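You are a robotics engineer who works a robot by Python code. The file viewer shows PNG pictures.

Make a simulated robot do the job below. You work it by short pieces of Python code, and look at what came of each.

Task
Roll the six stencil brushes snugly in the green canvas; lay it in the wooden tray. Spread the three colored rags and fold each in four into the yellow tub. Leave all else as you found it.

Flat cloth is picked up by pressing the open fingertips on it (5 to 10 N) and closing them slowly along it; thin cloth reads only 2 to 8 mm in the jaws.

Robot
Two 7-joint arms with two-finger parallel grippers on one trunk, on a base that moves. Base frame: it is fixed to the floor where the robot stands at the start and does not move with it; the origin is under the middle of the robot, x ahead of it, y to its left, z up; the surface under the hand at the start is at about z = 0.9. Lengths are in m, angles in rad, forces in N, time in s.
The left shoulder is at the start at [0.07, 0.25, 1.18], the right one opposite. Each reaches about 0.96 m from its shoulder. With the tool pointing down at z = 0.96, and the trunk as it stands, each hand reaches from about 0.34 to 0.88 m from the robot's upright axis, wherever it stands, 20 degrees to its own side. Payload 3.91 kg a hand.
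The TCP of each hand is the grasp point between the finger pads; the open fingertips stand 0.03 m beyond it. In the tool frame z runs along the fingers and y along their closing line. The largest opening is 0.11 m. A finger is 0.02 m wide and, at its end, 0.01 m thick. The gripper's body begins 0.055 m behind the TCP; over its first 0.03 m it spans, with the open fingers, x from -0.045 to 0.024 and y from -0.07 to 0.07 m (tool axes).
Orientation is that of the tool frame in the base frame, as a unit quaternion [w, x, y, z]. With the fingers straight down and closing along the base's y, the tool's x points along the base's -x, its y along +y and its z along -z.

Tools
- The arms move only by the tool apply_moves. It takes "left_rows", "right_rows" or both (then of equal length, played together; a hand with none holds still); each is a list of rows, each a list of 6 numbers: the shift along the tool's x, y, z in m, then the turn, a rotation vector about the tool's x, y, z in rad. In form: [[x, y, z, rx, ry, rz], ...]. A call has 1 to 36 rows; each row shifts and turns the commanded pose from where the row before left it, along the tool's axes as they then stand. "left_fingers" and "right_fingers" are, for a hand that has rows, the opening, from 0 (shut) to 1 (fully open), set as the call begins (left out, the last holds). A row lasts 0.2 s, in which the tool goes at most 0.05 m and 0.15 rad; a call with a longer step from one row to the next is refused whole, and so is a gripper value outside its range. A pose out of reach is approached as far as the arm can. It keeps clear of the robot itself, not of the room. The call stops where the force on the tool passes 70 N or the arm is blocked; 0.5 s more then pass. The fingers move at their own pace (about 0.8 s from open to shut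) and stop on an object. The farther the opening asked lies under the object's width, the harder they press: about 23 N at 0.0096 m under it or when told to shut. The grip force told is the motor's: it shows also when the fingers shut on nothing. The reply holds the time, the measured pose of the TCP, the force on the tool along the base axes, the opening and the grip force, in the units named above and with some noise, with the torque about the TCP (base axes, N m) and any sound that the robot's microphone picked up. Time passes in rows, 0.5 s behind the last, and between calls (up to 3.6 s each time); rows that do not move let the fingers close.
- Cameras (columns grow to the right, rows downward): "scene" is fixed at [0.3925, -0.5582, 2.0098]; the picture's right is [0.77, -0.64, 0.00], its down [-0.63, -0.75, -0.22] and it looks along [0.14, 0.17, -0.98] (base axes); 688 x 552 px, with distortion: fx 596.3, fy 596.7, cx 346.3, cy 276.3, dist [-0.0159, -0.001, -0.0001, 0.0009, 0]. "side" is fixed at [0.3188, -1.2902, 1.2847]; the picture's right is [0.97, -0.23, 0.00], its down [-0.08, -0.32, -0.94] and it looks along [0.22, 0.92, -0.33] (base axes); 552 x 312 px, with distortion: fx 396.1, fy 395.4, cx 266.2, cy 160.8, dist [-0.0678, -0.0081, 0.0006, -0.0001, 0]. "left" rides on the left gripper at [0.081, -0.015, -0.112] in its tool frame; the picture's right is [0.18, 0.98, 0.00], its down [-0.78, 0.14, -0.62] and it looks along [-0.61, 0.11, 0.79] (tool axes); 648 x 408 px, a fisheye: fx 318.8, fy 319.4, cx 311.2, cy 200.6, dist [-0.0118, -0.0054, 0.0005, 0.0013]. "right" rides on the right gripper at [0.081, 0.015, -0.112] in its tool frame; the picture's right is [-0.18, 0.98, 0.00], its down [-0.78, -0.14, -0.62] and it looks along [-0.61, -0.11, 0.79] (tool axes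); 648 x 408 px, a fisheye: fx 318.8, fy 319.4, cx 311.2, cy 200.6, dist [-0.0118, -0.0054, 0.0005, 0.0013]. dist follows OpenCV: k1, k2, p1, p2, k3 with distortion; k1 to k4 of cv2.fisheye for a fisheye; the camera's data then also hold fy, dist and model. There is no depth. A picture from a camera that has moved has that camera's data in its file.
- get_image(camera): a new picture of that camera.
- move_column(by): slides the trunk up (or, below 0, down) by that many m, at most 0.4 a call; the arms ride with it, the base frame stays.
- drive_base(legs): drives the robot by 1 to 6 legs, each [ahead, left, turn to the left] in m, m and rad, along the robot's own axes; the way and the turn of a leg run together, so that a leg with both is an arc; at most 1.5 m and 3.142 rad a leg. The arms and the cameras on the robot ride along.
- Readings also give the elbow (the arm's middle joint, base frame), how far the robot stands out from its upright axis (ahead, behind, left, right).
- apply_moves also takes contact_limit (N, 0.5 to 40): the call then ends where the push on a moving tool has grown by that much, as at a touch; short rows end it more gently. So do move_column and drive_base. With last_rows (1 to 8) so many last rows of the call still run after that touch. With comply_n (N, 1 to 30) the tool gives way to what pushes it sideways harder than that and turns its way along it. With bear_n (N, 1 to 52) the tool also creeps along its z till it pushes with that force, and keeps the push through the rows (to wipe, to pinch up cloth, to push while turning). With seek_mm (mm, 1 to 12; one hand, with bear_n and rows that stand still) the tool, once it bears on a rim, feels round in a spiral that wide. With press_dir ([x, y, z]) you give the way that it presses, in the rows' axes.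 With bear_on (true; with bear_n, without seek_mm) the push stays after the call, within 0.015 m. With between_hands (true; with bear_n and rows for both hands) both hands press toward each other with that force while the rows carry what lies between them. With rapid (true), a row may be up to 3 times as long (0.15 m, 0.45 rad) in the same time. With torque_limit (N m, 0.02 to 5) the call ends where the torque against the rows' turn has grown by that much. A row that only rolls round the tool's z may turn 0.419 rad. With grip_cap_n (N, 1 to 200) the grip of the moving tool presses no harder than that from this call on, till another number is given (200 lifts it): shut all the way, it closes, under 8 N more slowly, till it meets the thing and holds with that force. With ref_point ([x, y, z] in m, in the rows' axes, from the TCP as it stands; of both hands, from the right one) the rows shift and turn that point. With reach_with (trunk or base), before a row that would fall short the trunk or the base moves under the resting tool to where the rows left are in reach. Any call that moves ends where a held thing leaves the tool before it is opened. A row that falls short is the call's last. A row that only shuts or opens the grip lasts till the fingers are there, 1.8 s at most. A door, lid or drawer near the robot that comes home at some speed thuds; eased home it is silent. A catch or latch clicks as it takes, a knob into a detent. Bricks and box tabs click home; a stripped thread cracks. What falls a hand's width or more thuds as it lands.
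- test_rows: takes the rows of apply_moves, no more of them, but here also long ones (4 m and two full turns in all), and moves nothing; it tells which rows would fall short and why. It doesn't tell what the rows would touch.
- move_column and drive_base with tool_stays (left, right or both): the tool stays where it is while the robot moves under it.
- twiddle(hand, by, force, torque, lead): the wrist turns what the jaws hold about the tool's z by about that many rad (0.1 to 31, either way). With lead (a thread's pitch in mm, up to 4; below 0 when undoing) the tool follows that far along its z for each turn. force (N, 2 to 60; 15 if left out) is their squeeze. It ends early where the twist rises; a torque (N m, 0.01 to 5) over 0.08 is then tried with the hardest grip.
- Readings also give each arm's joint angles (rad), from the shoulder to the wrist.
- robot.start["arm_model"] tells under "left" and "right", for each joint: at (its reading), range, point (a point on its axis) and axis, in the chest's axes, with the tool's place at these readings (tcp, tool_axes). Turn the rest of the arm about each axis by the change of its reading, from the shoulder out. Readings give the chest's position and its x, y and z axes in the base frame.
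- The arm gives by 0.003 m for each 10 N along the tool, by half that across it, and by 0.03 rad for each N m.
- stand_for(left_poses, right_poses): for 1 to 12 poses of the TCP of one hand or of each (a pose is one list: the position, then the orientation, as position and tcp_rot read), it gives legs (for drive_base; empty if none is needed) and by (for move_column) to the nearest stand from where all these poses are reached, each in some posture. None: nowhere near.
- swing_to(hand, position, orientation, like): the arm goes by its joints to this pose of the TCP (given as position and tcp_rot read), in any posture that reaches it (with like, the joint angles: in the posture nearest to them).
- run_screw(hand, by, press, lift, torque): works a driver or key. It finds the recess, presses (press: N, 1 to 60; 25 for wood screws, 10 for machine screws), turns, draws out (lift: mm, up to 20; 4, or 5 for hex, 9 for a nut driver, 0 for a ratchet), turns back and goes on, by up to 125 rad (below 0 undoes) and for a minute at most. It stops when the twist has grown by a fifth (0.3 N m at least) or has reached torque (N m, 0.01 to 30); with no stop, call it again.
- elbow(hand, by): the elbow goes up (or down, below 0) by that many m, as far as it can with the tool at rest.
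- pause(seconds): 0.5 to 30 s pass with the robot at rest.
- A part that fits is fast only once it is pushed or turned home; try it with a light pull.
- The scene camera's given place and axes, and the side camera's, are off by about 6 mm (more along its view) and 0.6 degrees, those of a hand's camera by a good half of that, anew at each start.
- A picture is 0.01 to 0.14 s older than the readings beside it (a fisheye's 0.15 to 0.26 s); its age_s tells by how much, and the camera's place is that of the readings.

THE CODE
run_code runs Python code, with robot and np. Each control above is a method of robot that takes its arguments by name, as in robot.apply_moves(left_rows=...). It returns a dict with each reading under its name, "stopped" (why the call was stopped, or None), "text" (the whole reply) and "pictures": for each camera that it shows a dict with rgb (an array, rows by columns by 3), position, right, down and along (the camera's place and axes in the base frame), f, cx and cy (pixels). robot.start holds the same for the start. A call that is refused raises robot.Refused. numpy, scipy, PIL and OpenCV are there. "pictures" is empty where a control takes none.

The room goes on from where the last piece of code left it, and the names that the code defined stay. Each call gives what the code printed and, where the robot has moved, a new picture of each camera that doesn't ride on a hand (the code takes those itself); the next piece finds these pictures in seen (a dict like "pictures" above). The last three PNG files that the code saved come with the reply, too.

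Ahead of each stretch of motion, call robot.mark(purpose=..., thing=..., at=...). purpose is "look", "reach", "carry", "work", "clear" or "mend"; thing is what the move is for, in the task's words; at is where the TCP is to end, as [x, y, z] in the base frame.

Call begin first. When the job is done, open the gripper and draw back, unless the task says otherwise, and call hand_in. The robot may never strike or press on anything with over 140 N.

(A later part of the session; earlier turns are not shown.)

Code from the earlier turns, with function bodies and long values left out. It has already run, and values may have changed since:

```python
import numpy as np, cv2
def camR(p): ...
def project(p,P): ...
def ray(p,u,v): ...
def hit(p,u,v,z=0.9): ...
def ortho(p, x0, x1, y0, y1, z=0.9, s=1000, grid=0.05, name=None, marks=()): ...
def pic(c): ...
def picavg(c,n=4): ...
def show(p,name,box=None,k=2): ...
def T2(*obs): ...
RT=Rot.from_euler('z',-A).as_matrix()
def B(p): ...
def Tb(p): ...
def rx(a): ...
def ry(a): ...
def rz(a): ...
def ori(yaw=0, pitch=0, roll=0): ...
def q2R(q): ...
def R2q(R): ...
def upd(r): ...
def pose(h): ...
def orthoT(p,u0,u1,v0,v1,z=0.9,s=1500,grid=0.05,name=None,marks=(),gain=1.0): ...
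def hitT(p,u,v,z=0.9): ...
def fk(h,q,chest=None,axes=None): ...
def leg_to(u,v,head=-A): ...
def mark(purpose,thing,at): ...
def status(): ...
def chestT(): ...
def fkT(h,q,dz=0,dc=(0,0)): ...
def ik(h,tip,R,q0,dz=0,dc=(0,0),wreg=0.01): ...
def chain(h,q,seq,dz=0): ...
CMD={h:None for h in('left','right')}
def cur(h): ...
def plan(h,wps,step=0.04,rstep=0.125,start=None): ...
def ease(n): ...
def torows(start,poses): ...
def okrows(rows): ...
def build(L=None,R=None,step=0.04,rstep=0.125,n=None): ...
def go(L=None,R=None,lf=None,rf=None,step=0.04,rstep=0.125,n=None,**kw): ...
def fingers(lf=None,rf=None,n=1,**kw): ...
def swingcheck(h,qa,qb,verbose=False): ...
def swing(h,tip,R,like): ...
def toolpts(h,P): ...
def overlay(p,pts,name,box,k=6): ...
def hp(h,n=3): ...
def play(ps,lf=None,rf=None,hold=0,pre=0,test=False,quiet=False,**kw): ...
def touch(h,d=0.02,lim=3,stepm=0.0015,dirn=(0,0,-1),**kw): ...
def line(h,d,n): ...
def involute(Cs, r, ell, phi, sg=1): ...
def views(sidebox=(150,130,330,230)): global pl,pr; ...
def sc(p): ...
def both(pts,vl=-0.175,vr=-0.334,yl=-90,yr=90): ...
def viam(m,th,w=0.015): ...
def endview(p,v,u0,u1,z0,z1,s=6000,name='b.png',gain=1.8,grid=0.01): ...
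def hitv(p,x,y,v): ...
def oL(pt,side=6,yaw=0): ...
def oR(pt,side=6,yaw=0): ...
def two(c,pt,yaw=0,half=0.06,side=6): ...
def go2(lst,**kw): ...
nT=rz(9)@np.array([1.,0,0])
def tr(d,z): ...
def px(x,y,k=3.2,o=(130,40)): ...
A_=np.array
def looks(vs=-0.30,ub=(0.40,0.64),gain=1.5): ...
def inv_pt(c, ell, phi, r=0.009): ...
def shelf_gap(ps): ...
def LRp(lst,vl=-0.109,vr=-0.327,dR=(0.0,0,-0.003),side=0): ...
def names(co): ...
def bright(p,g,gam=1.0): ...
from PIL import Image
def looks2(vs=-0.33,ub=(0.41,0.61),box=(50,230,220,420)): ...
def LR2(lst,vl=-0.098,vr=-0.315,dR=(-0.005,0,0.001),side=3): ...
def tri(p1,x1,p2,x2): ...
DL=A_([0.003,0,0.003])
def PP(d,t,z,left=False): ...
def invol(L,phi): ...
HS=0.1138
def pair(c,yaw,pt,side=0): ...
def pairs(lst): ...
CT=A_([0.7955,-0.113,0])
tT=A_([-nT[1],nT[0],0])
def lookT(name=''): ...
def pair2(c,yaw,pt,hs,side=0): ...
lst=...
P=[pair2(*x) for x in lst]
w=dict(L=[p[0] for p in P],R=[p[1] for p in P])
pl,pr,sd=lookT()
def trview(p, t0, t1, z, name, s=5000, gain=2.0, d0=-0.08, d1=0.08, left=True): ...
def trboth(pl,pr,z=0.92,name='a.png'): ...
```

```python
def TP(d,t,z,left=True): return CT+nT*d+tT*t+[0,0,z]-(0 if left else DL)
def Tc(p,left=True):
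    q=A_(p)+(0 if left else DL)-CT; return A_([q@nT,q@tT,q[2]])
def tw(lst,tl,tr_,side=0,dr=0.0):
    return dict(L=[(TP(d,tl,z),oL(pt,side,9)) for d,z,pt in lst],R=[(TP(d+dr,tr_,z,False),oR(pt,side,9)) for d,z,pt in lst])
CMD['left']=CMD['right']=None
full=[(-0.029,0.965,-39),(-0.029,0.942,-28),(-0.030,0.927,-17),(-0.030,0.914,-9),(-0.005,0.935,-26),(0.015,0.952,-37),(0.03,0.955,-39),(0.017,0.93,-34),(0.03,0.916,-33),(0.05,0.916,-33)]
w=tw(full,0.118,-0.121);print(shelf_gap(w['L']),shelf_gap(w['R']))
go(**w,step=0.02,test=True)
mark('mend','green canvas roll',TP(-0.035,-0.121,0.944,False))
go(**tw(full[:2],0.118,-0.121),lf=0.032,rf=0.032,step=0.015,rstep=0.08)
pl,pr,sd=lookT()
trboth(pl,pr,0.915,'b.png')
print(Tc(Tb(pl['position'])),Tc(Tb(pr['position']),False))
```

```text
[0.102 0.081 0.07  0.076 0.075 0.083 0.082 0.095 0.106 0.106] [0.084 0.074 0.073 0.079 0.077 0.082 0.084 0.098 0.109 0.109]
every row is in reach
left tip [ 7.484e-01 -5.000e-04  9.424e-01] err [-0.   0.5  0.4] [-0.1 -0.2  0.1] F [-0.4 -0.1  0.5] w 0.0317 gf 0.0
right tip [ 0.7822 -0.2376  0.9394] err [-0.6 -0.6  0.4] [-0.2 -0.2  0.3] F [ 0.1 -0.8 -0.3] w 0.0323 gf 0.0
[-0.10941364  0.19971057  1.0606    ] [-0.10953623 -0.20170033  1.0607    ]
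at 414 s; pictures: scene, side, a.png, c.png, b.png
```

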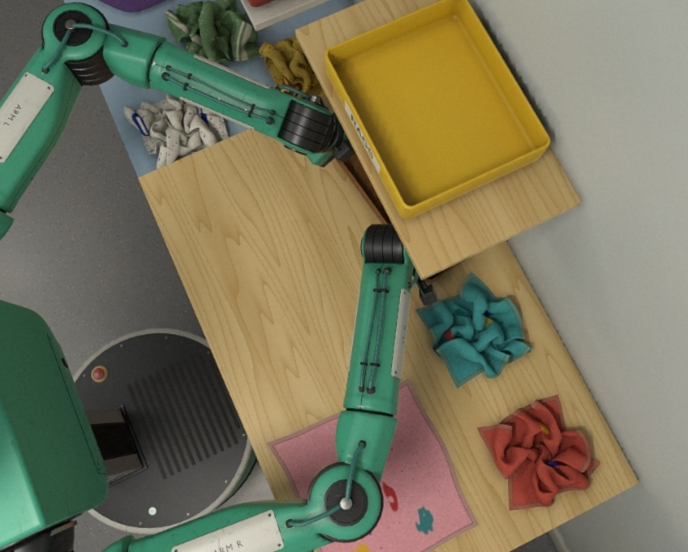

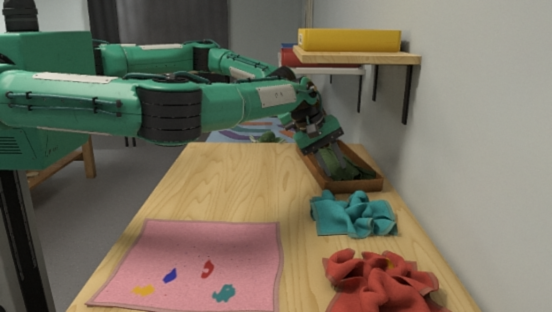

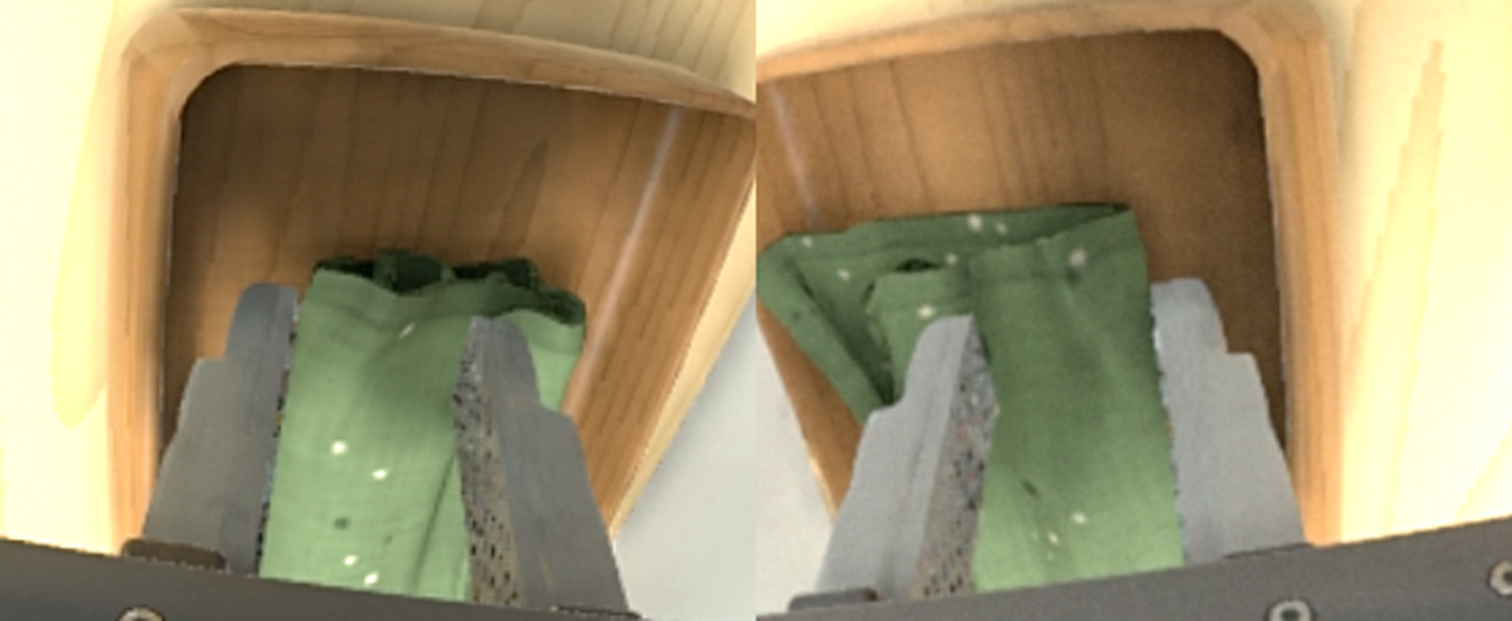

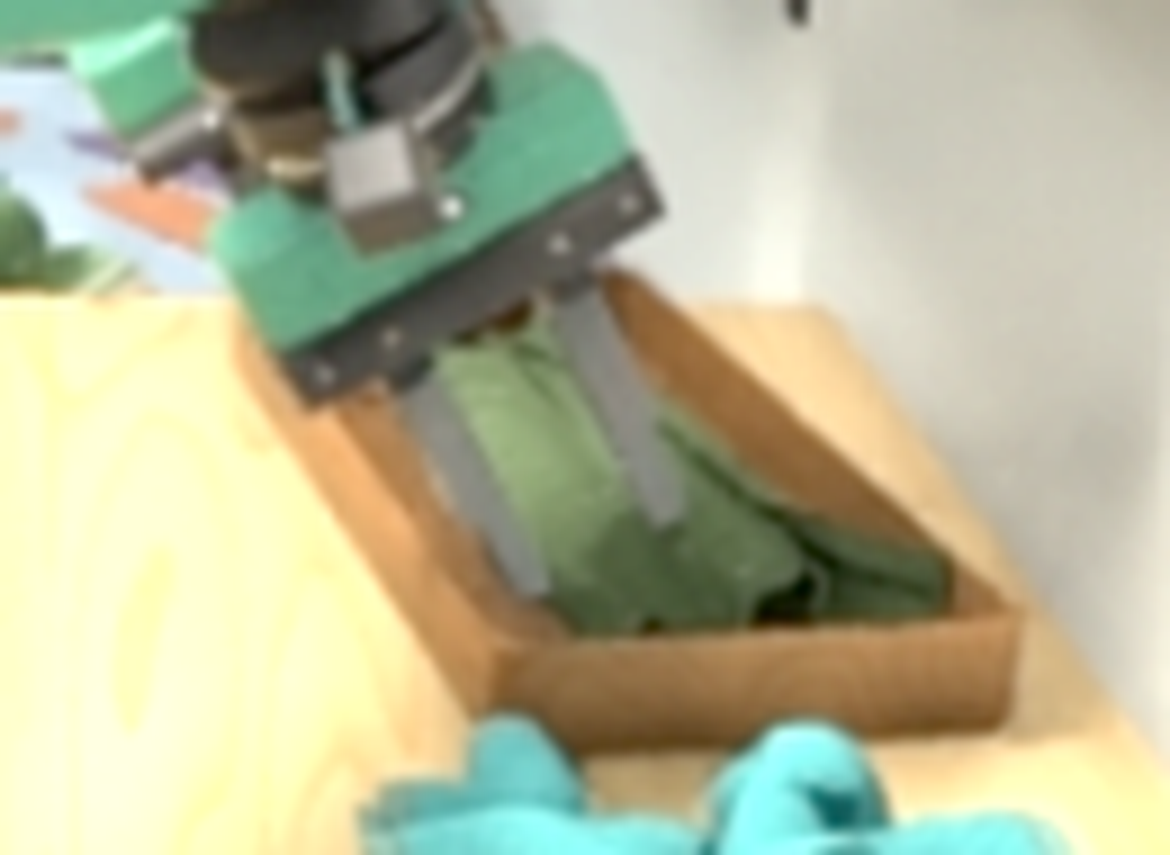

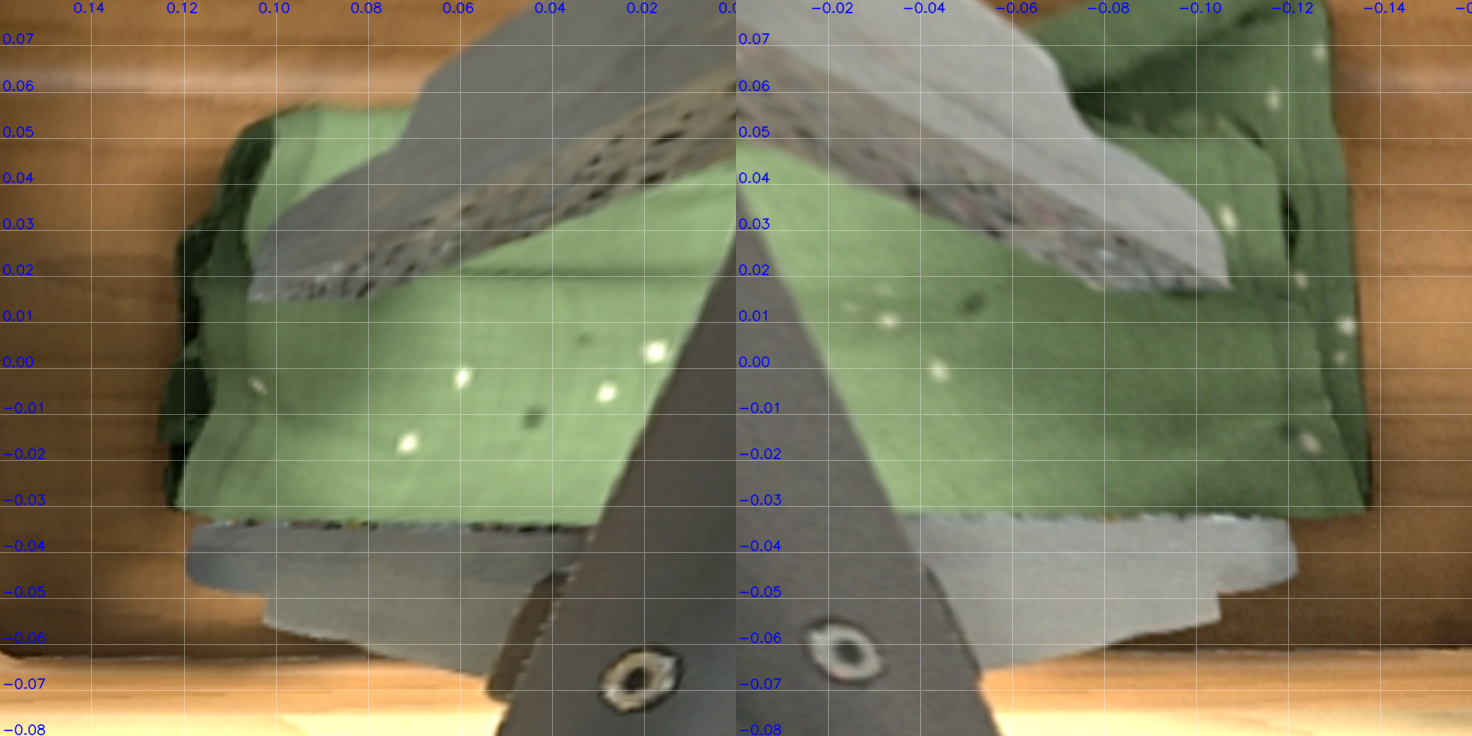

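```python
CMD['left']=CMD['right']=None
go(**tw([(-0.026,0.928,-18),(-0.0255,0.9145,-9)],0.116,-0.122,dr=-0.001),step=0.008,rstep=0.07)
play({h:[cur(h)]*3 for h in('left','right')},bear_n=3)
print(Tc(pose('left')[0]).round(4),Tc(pose('right')[0],False).round(4))
pl,pr,sd=lookT()
```

```text
left tip [ 0.7525 -0.0028  0.9141] err [ 0.3 -0.4 -0.4] [ 0.3 -0.  -0.2] F [-0.4 -0.3  0.3] w 0.0317 gf 0.1
right tip [ 0.7861 -0.2371  0.9119] err [0.7 0.5 0.4] [ 0.5  0.3 -0.2] F [-0.7 -0.3  0.1] w 0.0323 gf 0.0
left tip [ 0.7533 -0.0021  0.9121] err [ 0.8  0.7 -2. ] [-0.1 -0.1  0.2] F [0.8 1.  2.8] w 0.0312 gf 0.1
right tip [ 0.7858 -0.2371  0.9095] err [-0.3 -0.  -2.4] [-0.1 -0.1 -0. ] F [ 0.5 -0.1  2.7] w 0.0322 gf 0.1
[-0.0243  0.1161  0.9121] [-0.026  -0.1216  0.9125]
at 417 s; pictures: scene, side, a.png, c.png
```

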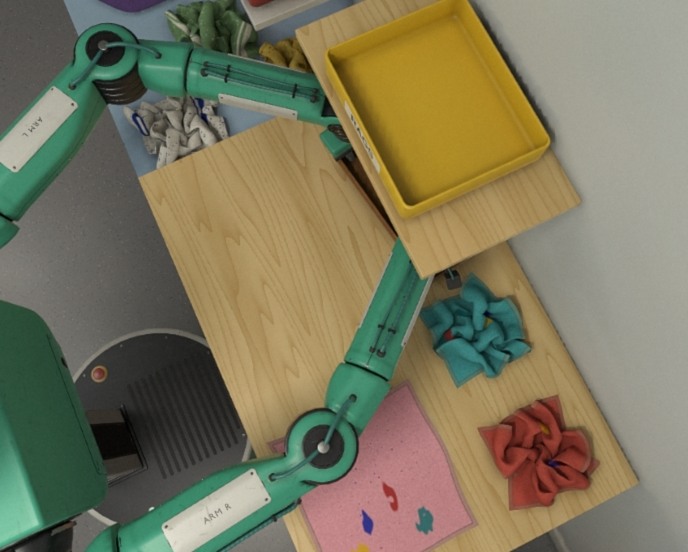

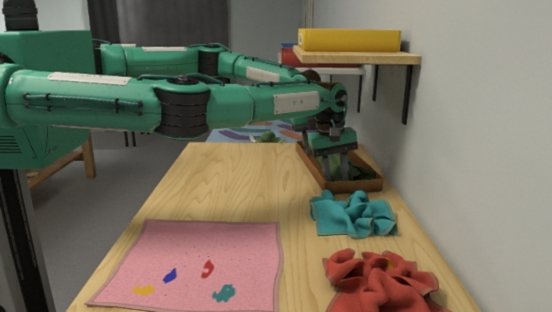

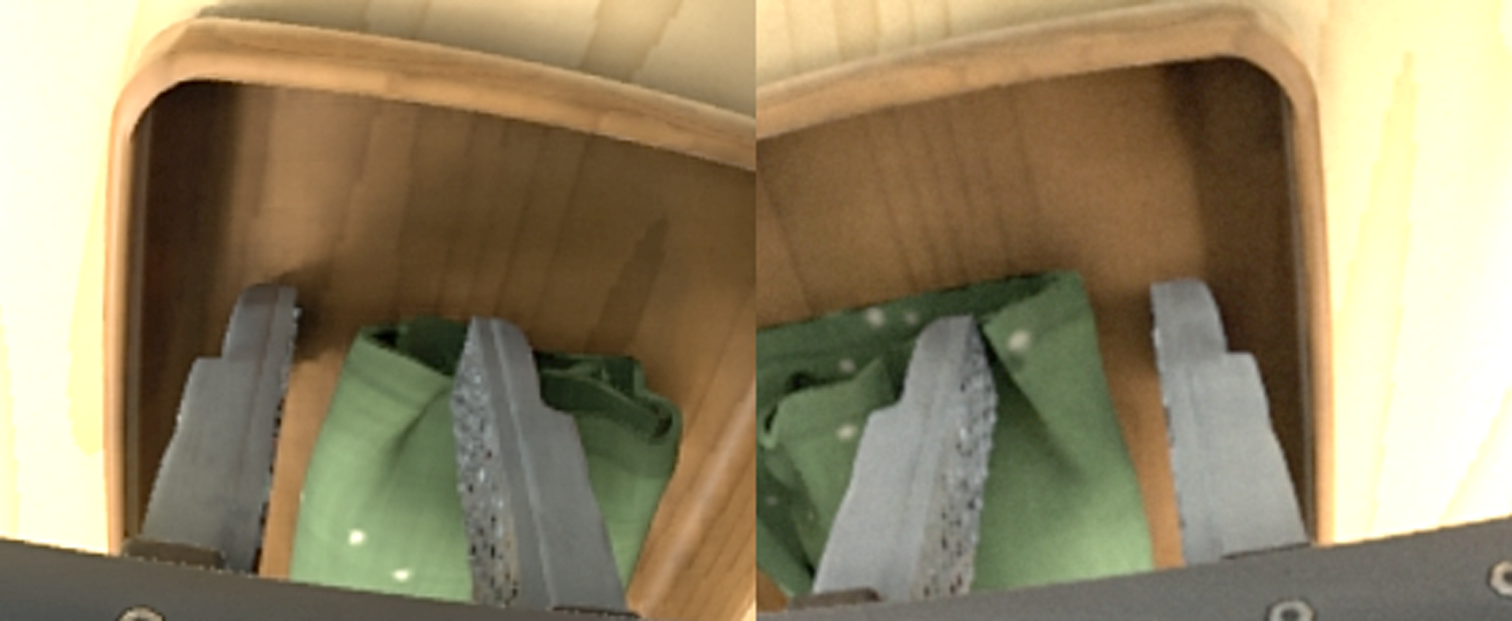

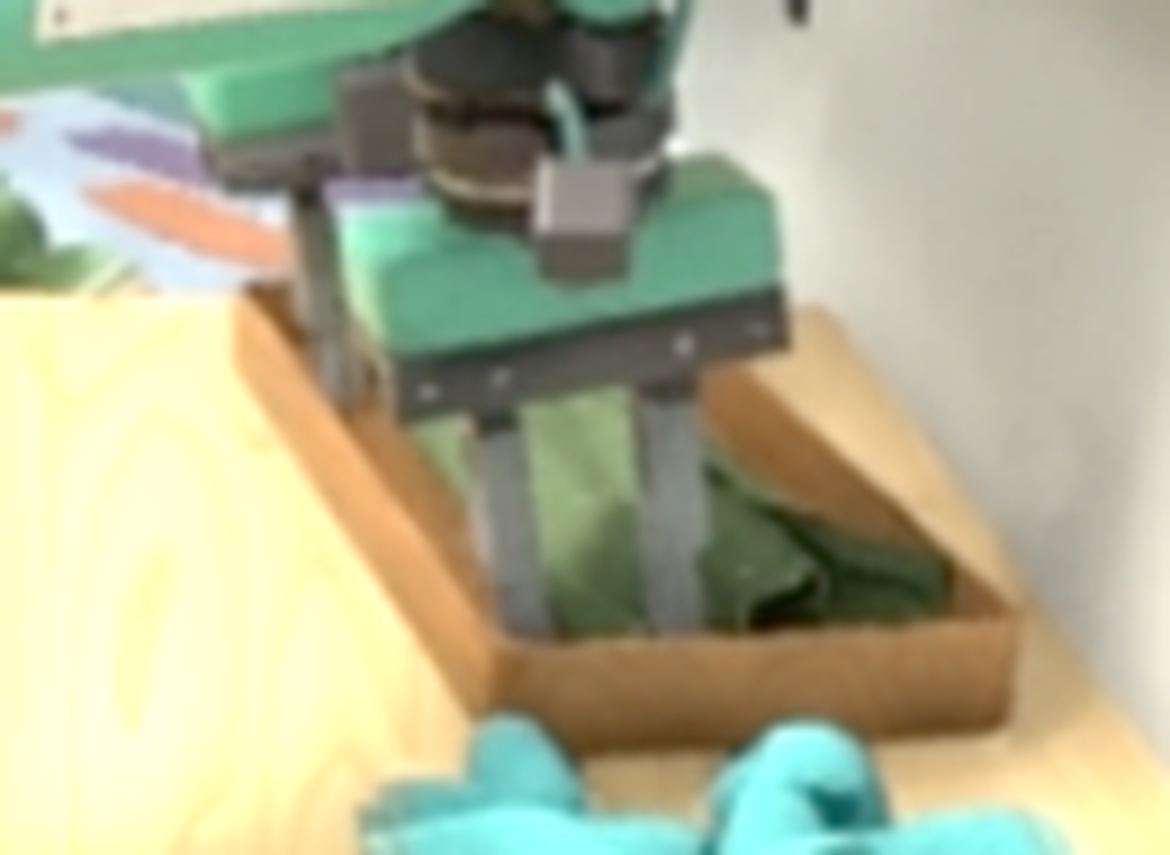

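```python
CMD['left']=CMD['right']=None
play({'left':line('left',nT*0.012-tT*0.0015+[0,0,0.0003],8),'right':line('right',nT*0.012+[0,0,0.0003],8)},lf=0,rf=0,grip_cap_n=7.8,hold=2)
fingers(lf=0,rf=0,n=3,grip_cap_n=200)
print(Tc(pose('left')[0]).round(4),Tc(pose('right')[0],False).round(4))
pl=hp('left',8);pr=hp('right',8)
Image.fromarray(cv2.resize(np.hstack([bright(pl,2.2,0.7)['rgb'][100:230,240:420],bright(pr,2.2,0.7)['rgb'][100:230,210:390]]),None,fx=4.2,fy=4.2,interpolation=cv2.INTER_CUBIC)).save('a.png')
```

```text
left tip [ 0.7655 -0.0022  0.9118] err [ 0.1 -0.5 -0.6] [-0.4  0.2 -0. ] F [-0.3 -1.6  3.1] w 0.0035 gf 7.8
right tip [ 0.7987 -0.2353  0.9082] err [ 1.  -0.  -1.5] [-0.3  0.2 -0.2] F [-0.7 -0.2  0.7] w 0.0067 gf 7.9
left tip [ 0.7654 -0.0019  0.9121] err [-0.1  0.2  0.3] [ 0.4 -0.2 -0.1] F [ 0.3 -1.4  2.4] w 0.003 gf 22.9
right tip [ 0.7973 -0.2357  0.908 ] err [-1.3 -0.4 -0.2] [0. 0. 0.] F [-0.3  0.   0.6] w 0.0067 gf 7.2
[-0.0124  0.1144  0.9121] [-0.0144 -0.122   0.911 ]
at 420 s; pictures: scene, side, a.png
```

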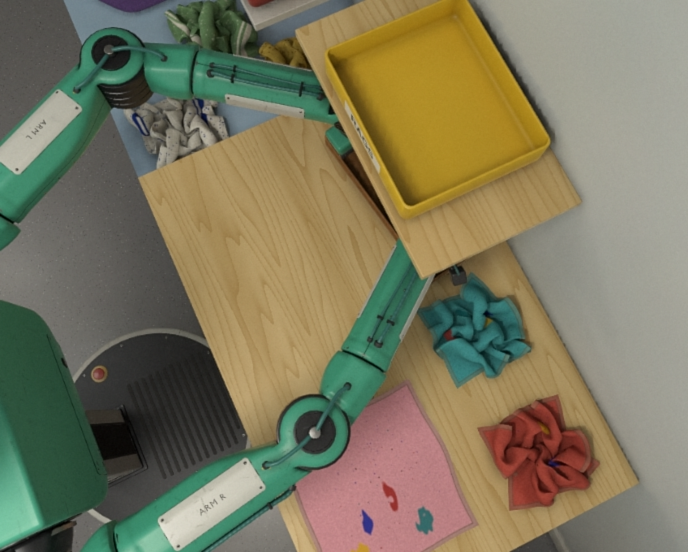

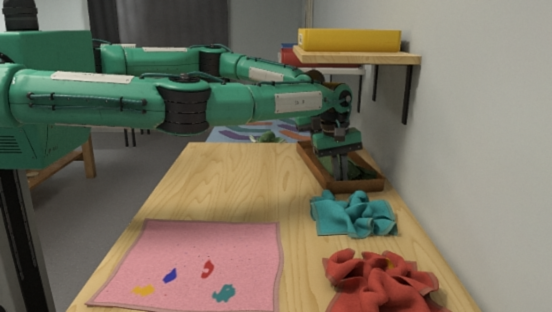

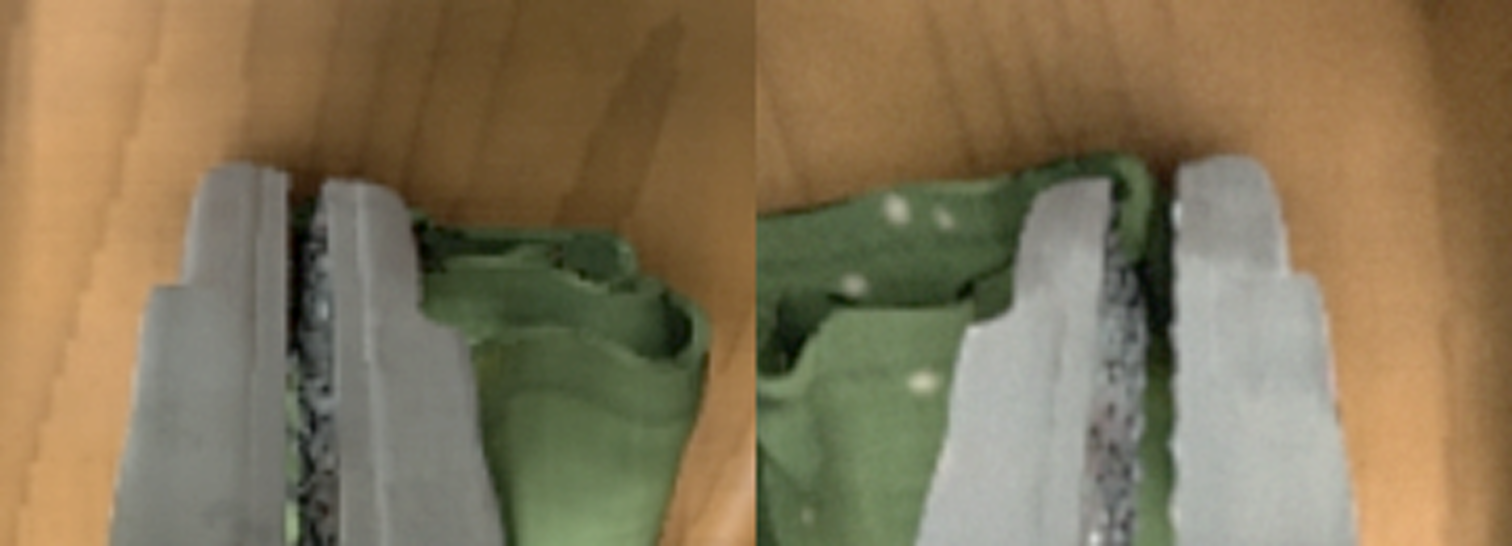

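```python
CMD['left']=CMD['right']=None
lst=[(-0.011,0.918,-12),(-0.003,0.932,-23),(0.010,0.946,-33),(0.024,0.955,-38)]
w=tw(lst,0.1155,-0.1228,dr=-0.001);print(shelf_gap(w['L']),shelf_gap(w['R']))
mark('work','green canvas roll',TP(0.03,-0.122,0.94,False))
go(**w,rf=0,grip_cap_n=200,pre=1,step=0.006,rstep=0.06)
pl,pr,sd=lookT()
```

```text
[0.074 0.072 0.078 0.081] [0.077 0.075 0.079 0.082]
left tip [0.8016 0.0046 0.9539] err [ 0.4 -0.3 -1.1] [-0.2  0.2  0.1] F [-0.5 -0.2 -0.3] w 0.0029 gf 23.2
right tip [ 0.8351 -0.2309  0.9519] err [ 0.7 -0.2 -0.1] [ 0.1 -0.3 -0.1] F [ 0.2 -1.2 -0.5] w 0.0066 gf 6.6
at 424 s; pictures: scene, side, a.png, c.png
```

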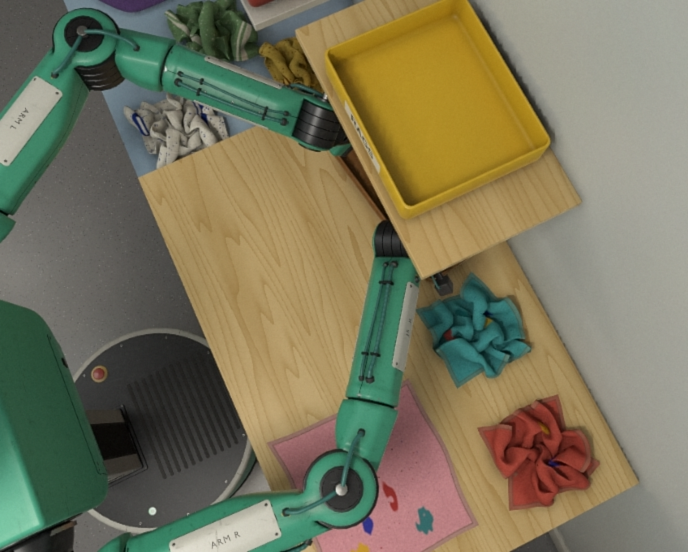

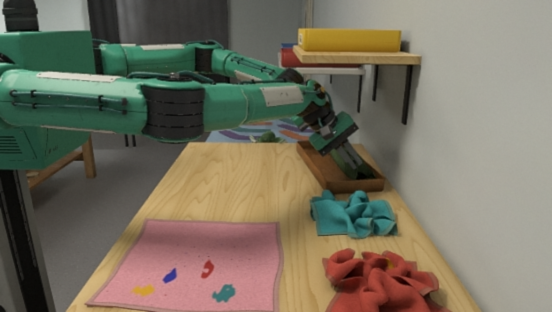

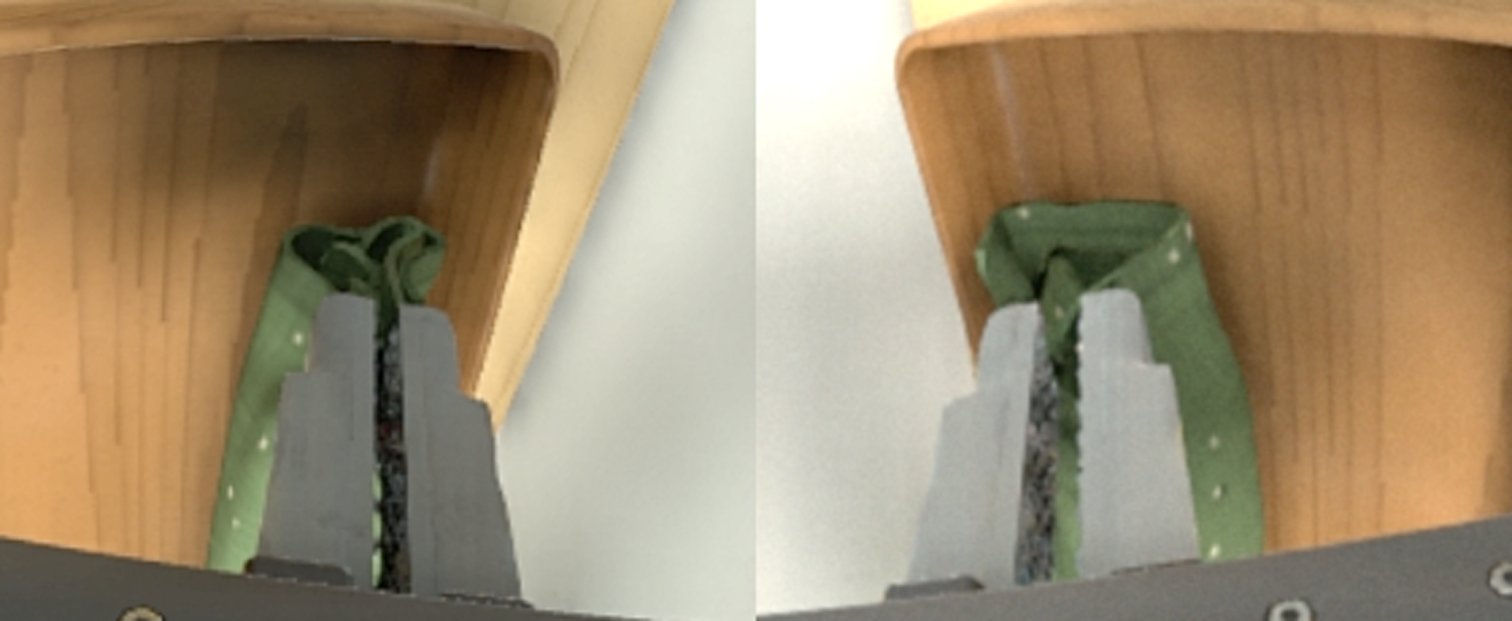

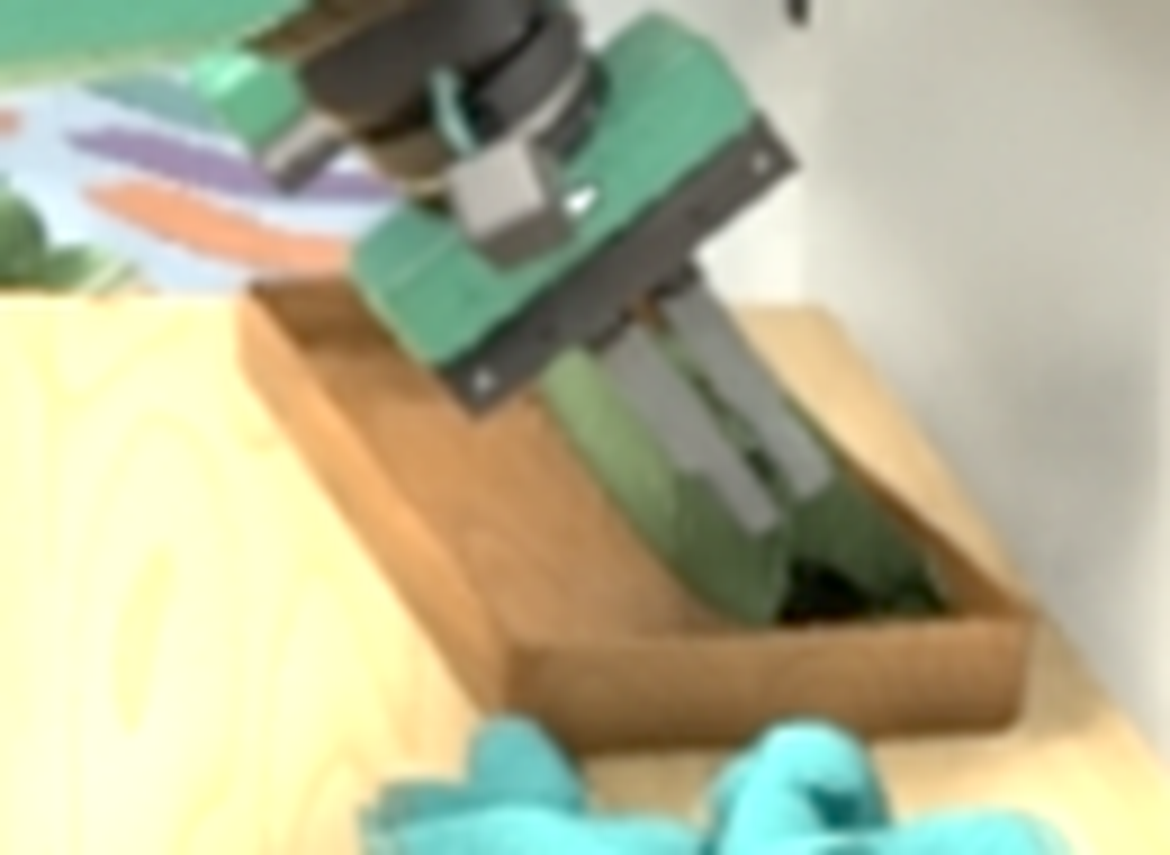

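```python
trboth(pl,pr,0.918,'b.png')
print(Tc(Tb(pl['position'])),Tc(Tb(pr['position']),False))
Image.fromarray(cv2.resize(np.hstack([bright(pl,2.2,0.7)['rgb'][90:230,230:360],bright(pr,2.2,0.7)['rgb'][90:230,260:390]]),None,fx=5.8,fy=5.8,interpolation=cv2.INTER_CUBIC)).save('a.png')
```

```text
[-0.07472892  0.19631934  1.0574    ] [-0.07601943 -0.2033957   1.0573    ]
at 424 s; pictures: b.png, a.png
```

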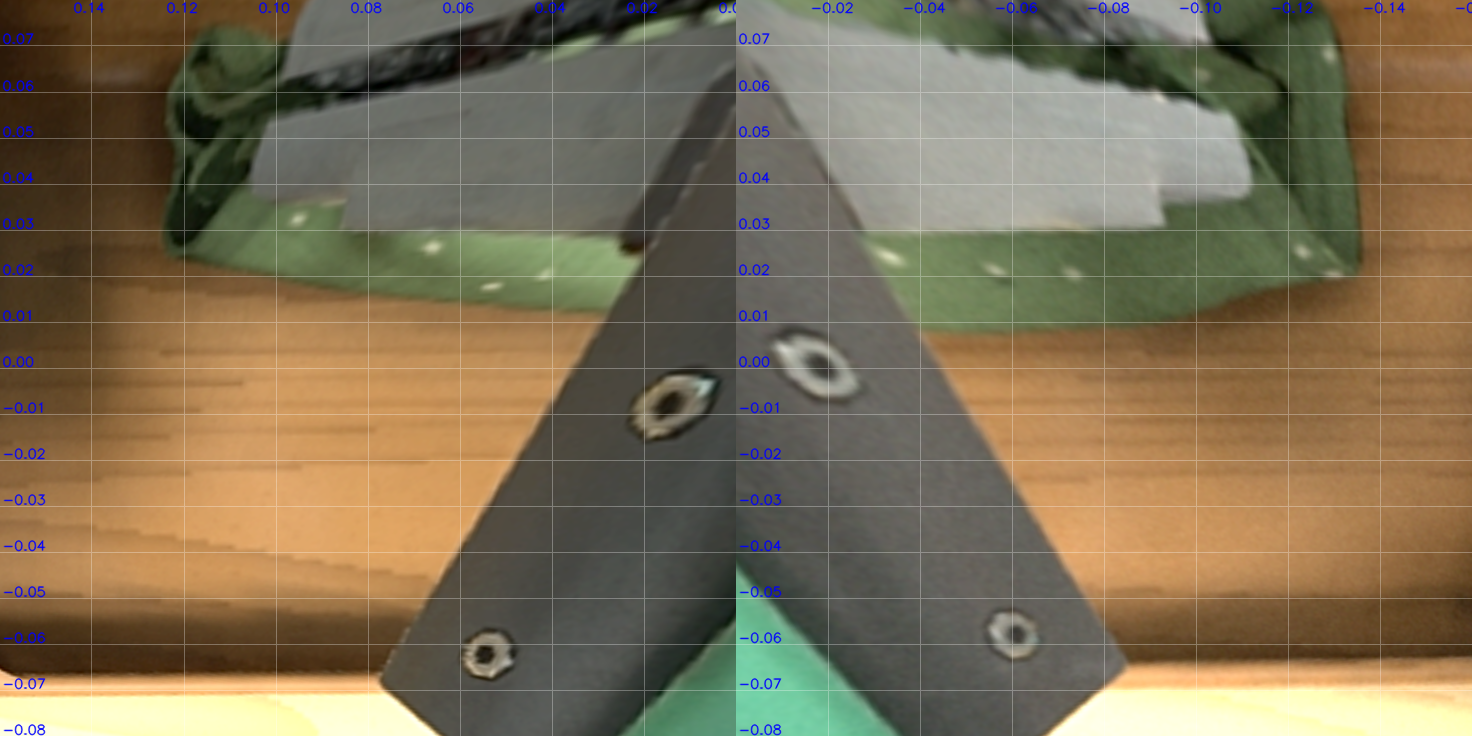

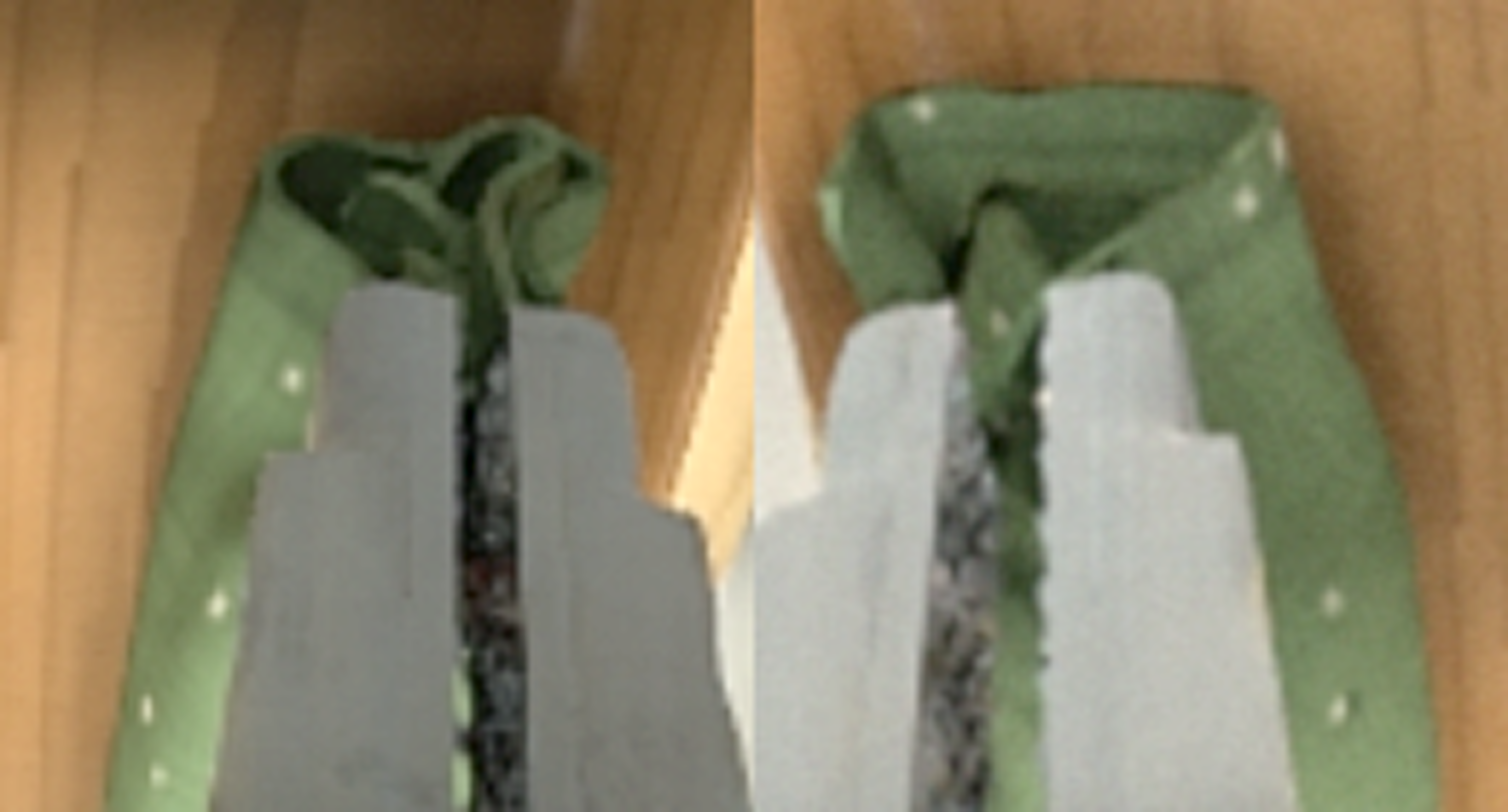

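```python
CMD['left']=CMD['right']=None
lst=[(0.033,0.962,-41),(0.020,0.958,-41),(0.005,0.950,-39),(-0.005,0.939,-35),(-0.008,0.927,-32),(-0.004,0.918,-30)]
w=tw(lst,0.1158,-0.123,dr=-0.001);print(shelf_gap(w['L']),shelf_gap(w['R']))
go(**w,step=0.007,rstep=0.06)
print(Tc(pose('left')[0]).round(4),Tc(pose('right')[0],False).round(4))
pl,pr,sd=lookT()
```

```text
[0.081 0.088 0.095 0.095 0.098 0.101] [0.082 0.086 0.089 0.091 0.096 0.101]
left tip [7.732e-01 6.000e-04 9.183e-01] err [-0.2 -0.1  0.3] [0.1 0.2 0. ] F [-0.4 -0.   0.3] w 0.0029 gf 23.5
right tip [ 0.8067 -0.2351  0.9157] err [-0.1  0.2  0.7] [-0.1  0.2  0.2] F [ 0.2 -0.6 -0.2] w 0.0066 gf 7.4
[-0.0042  0.1157  0.9183] [-0.0051 -0.1228  0.9187]
at 428 s; pictures: scene, side, a.png, c.png
```

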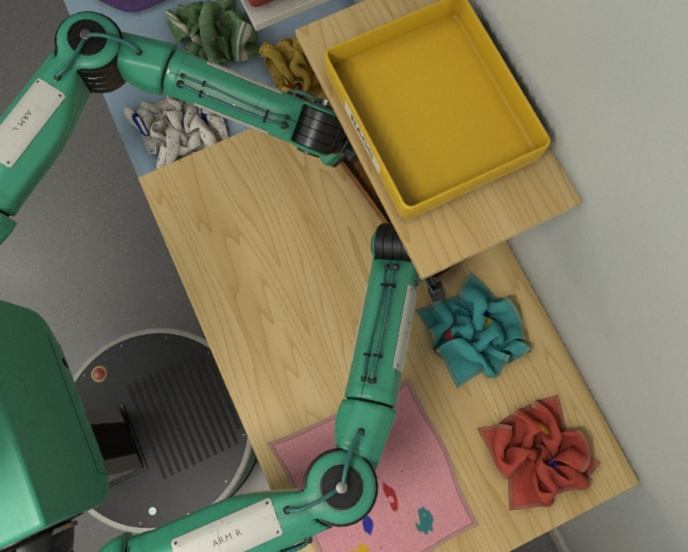

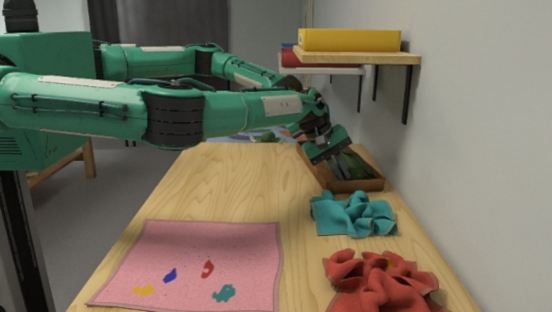

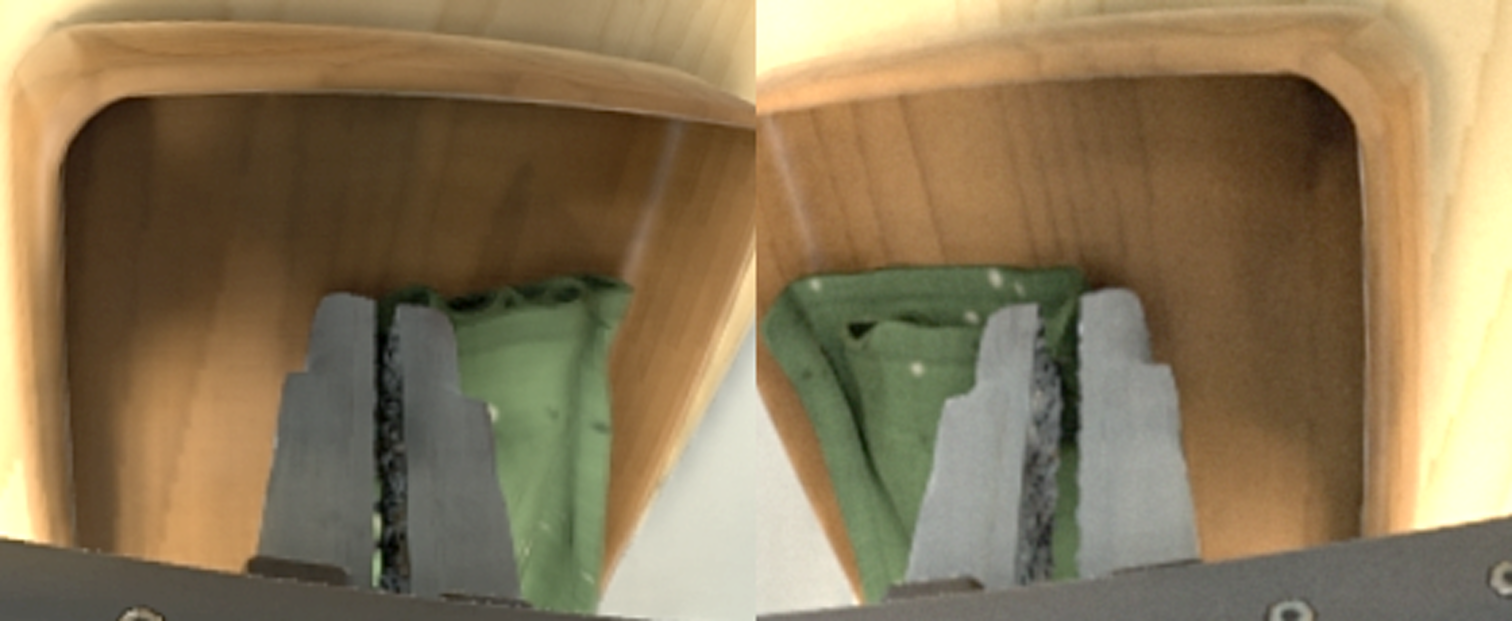

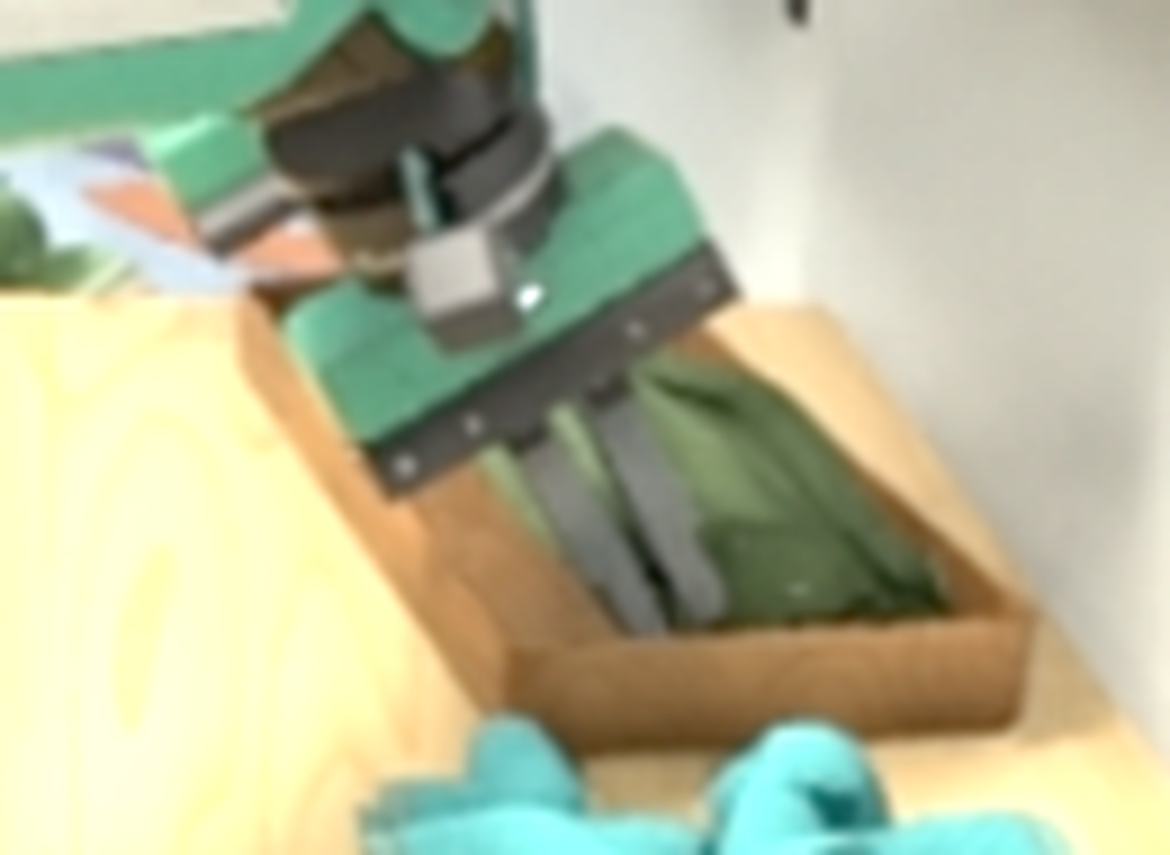

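```python
Image.fromarray(np.hstack([trview(pl,0.0,0.16,0.918,None,4600,d0=-0.04,d1=0.12),trview(pr,-0.16,0.0,0.918,None,4600,left=False,d0=-0.04,d1=0.12)])).save('b.png')
print(Tc(Tb(pl['position'])),Tc(Tb(pr['position']),False))
Image.fromarray(cv2.resize(np.hstack([bright(pl,2.2,0.7)['rgb'][110:260,270:420],bright(pr,2.2,0.7)['rgb'][110:260,180:330]]),None,fx=5,fy=5,interpolation=cv2.INTER_CUBIC)).save('a.png')
```

```text
[-0.08823975  0.19682672  1.0353    ] [-0.08788012 -0.2033322   1.0347    ]
at 428 s; pictures: b.png, a.png
```

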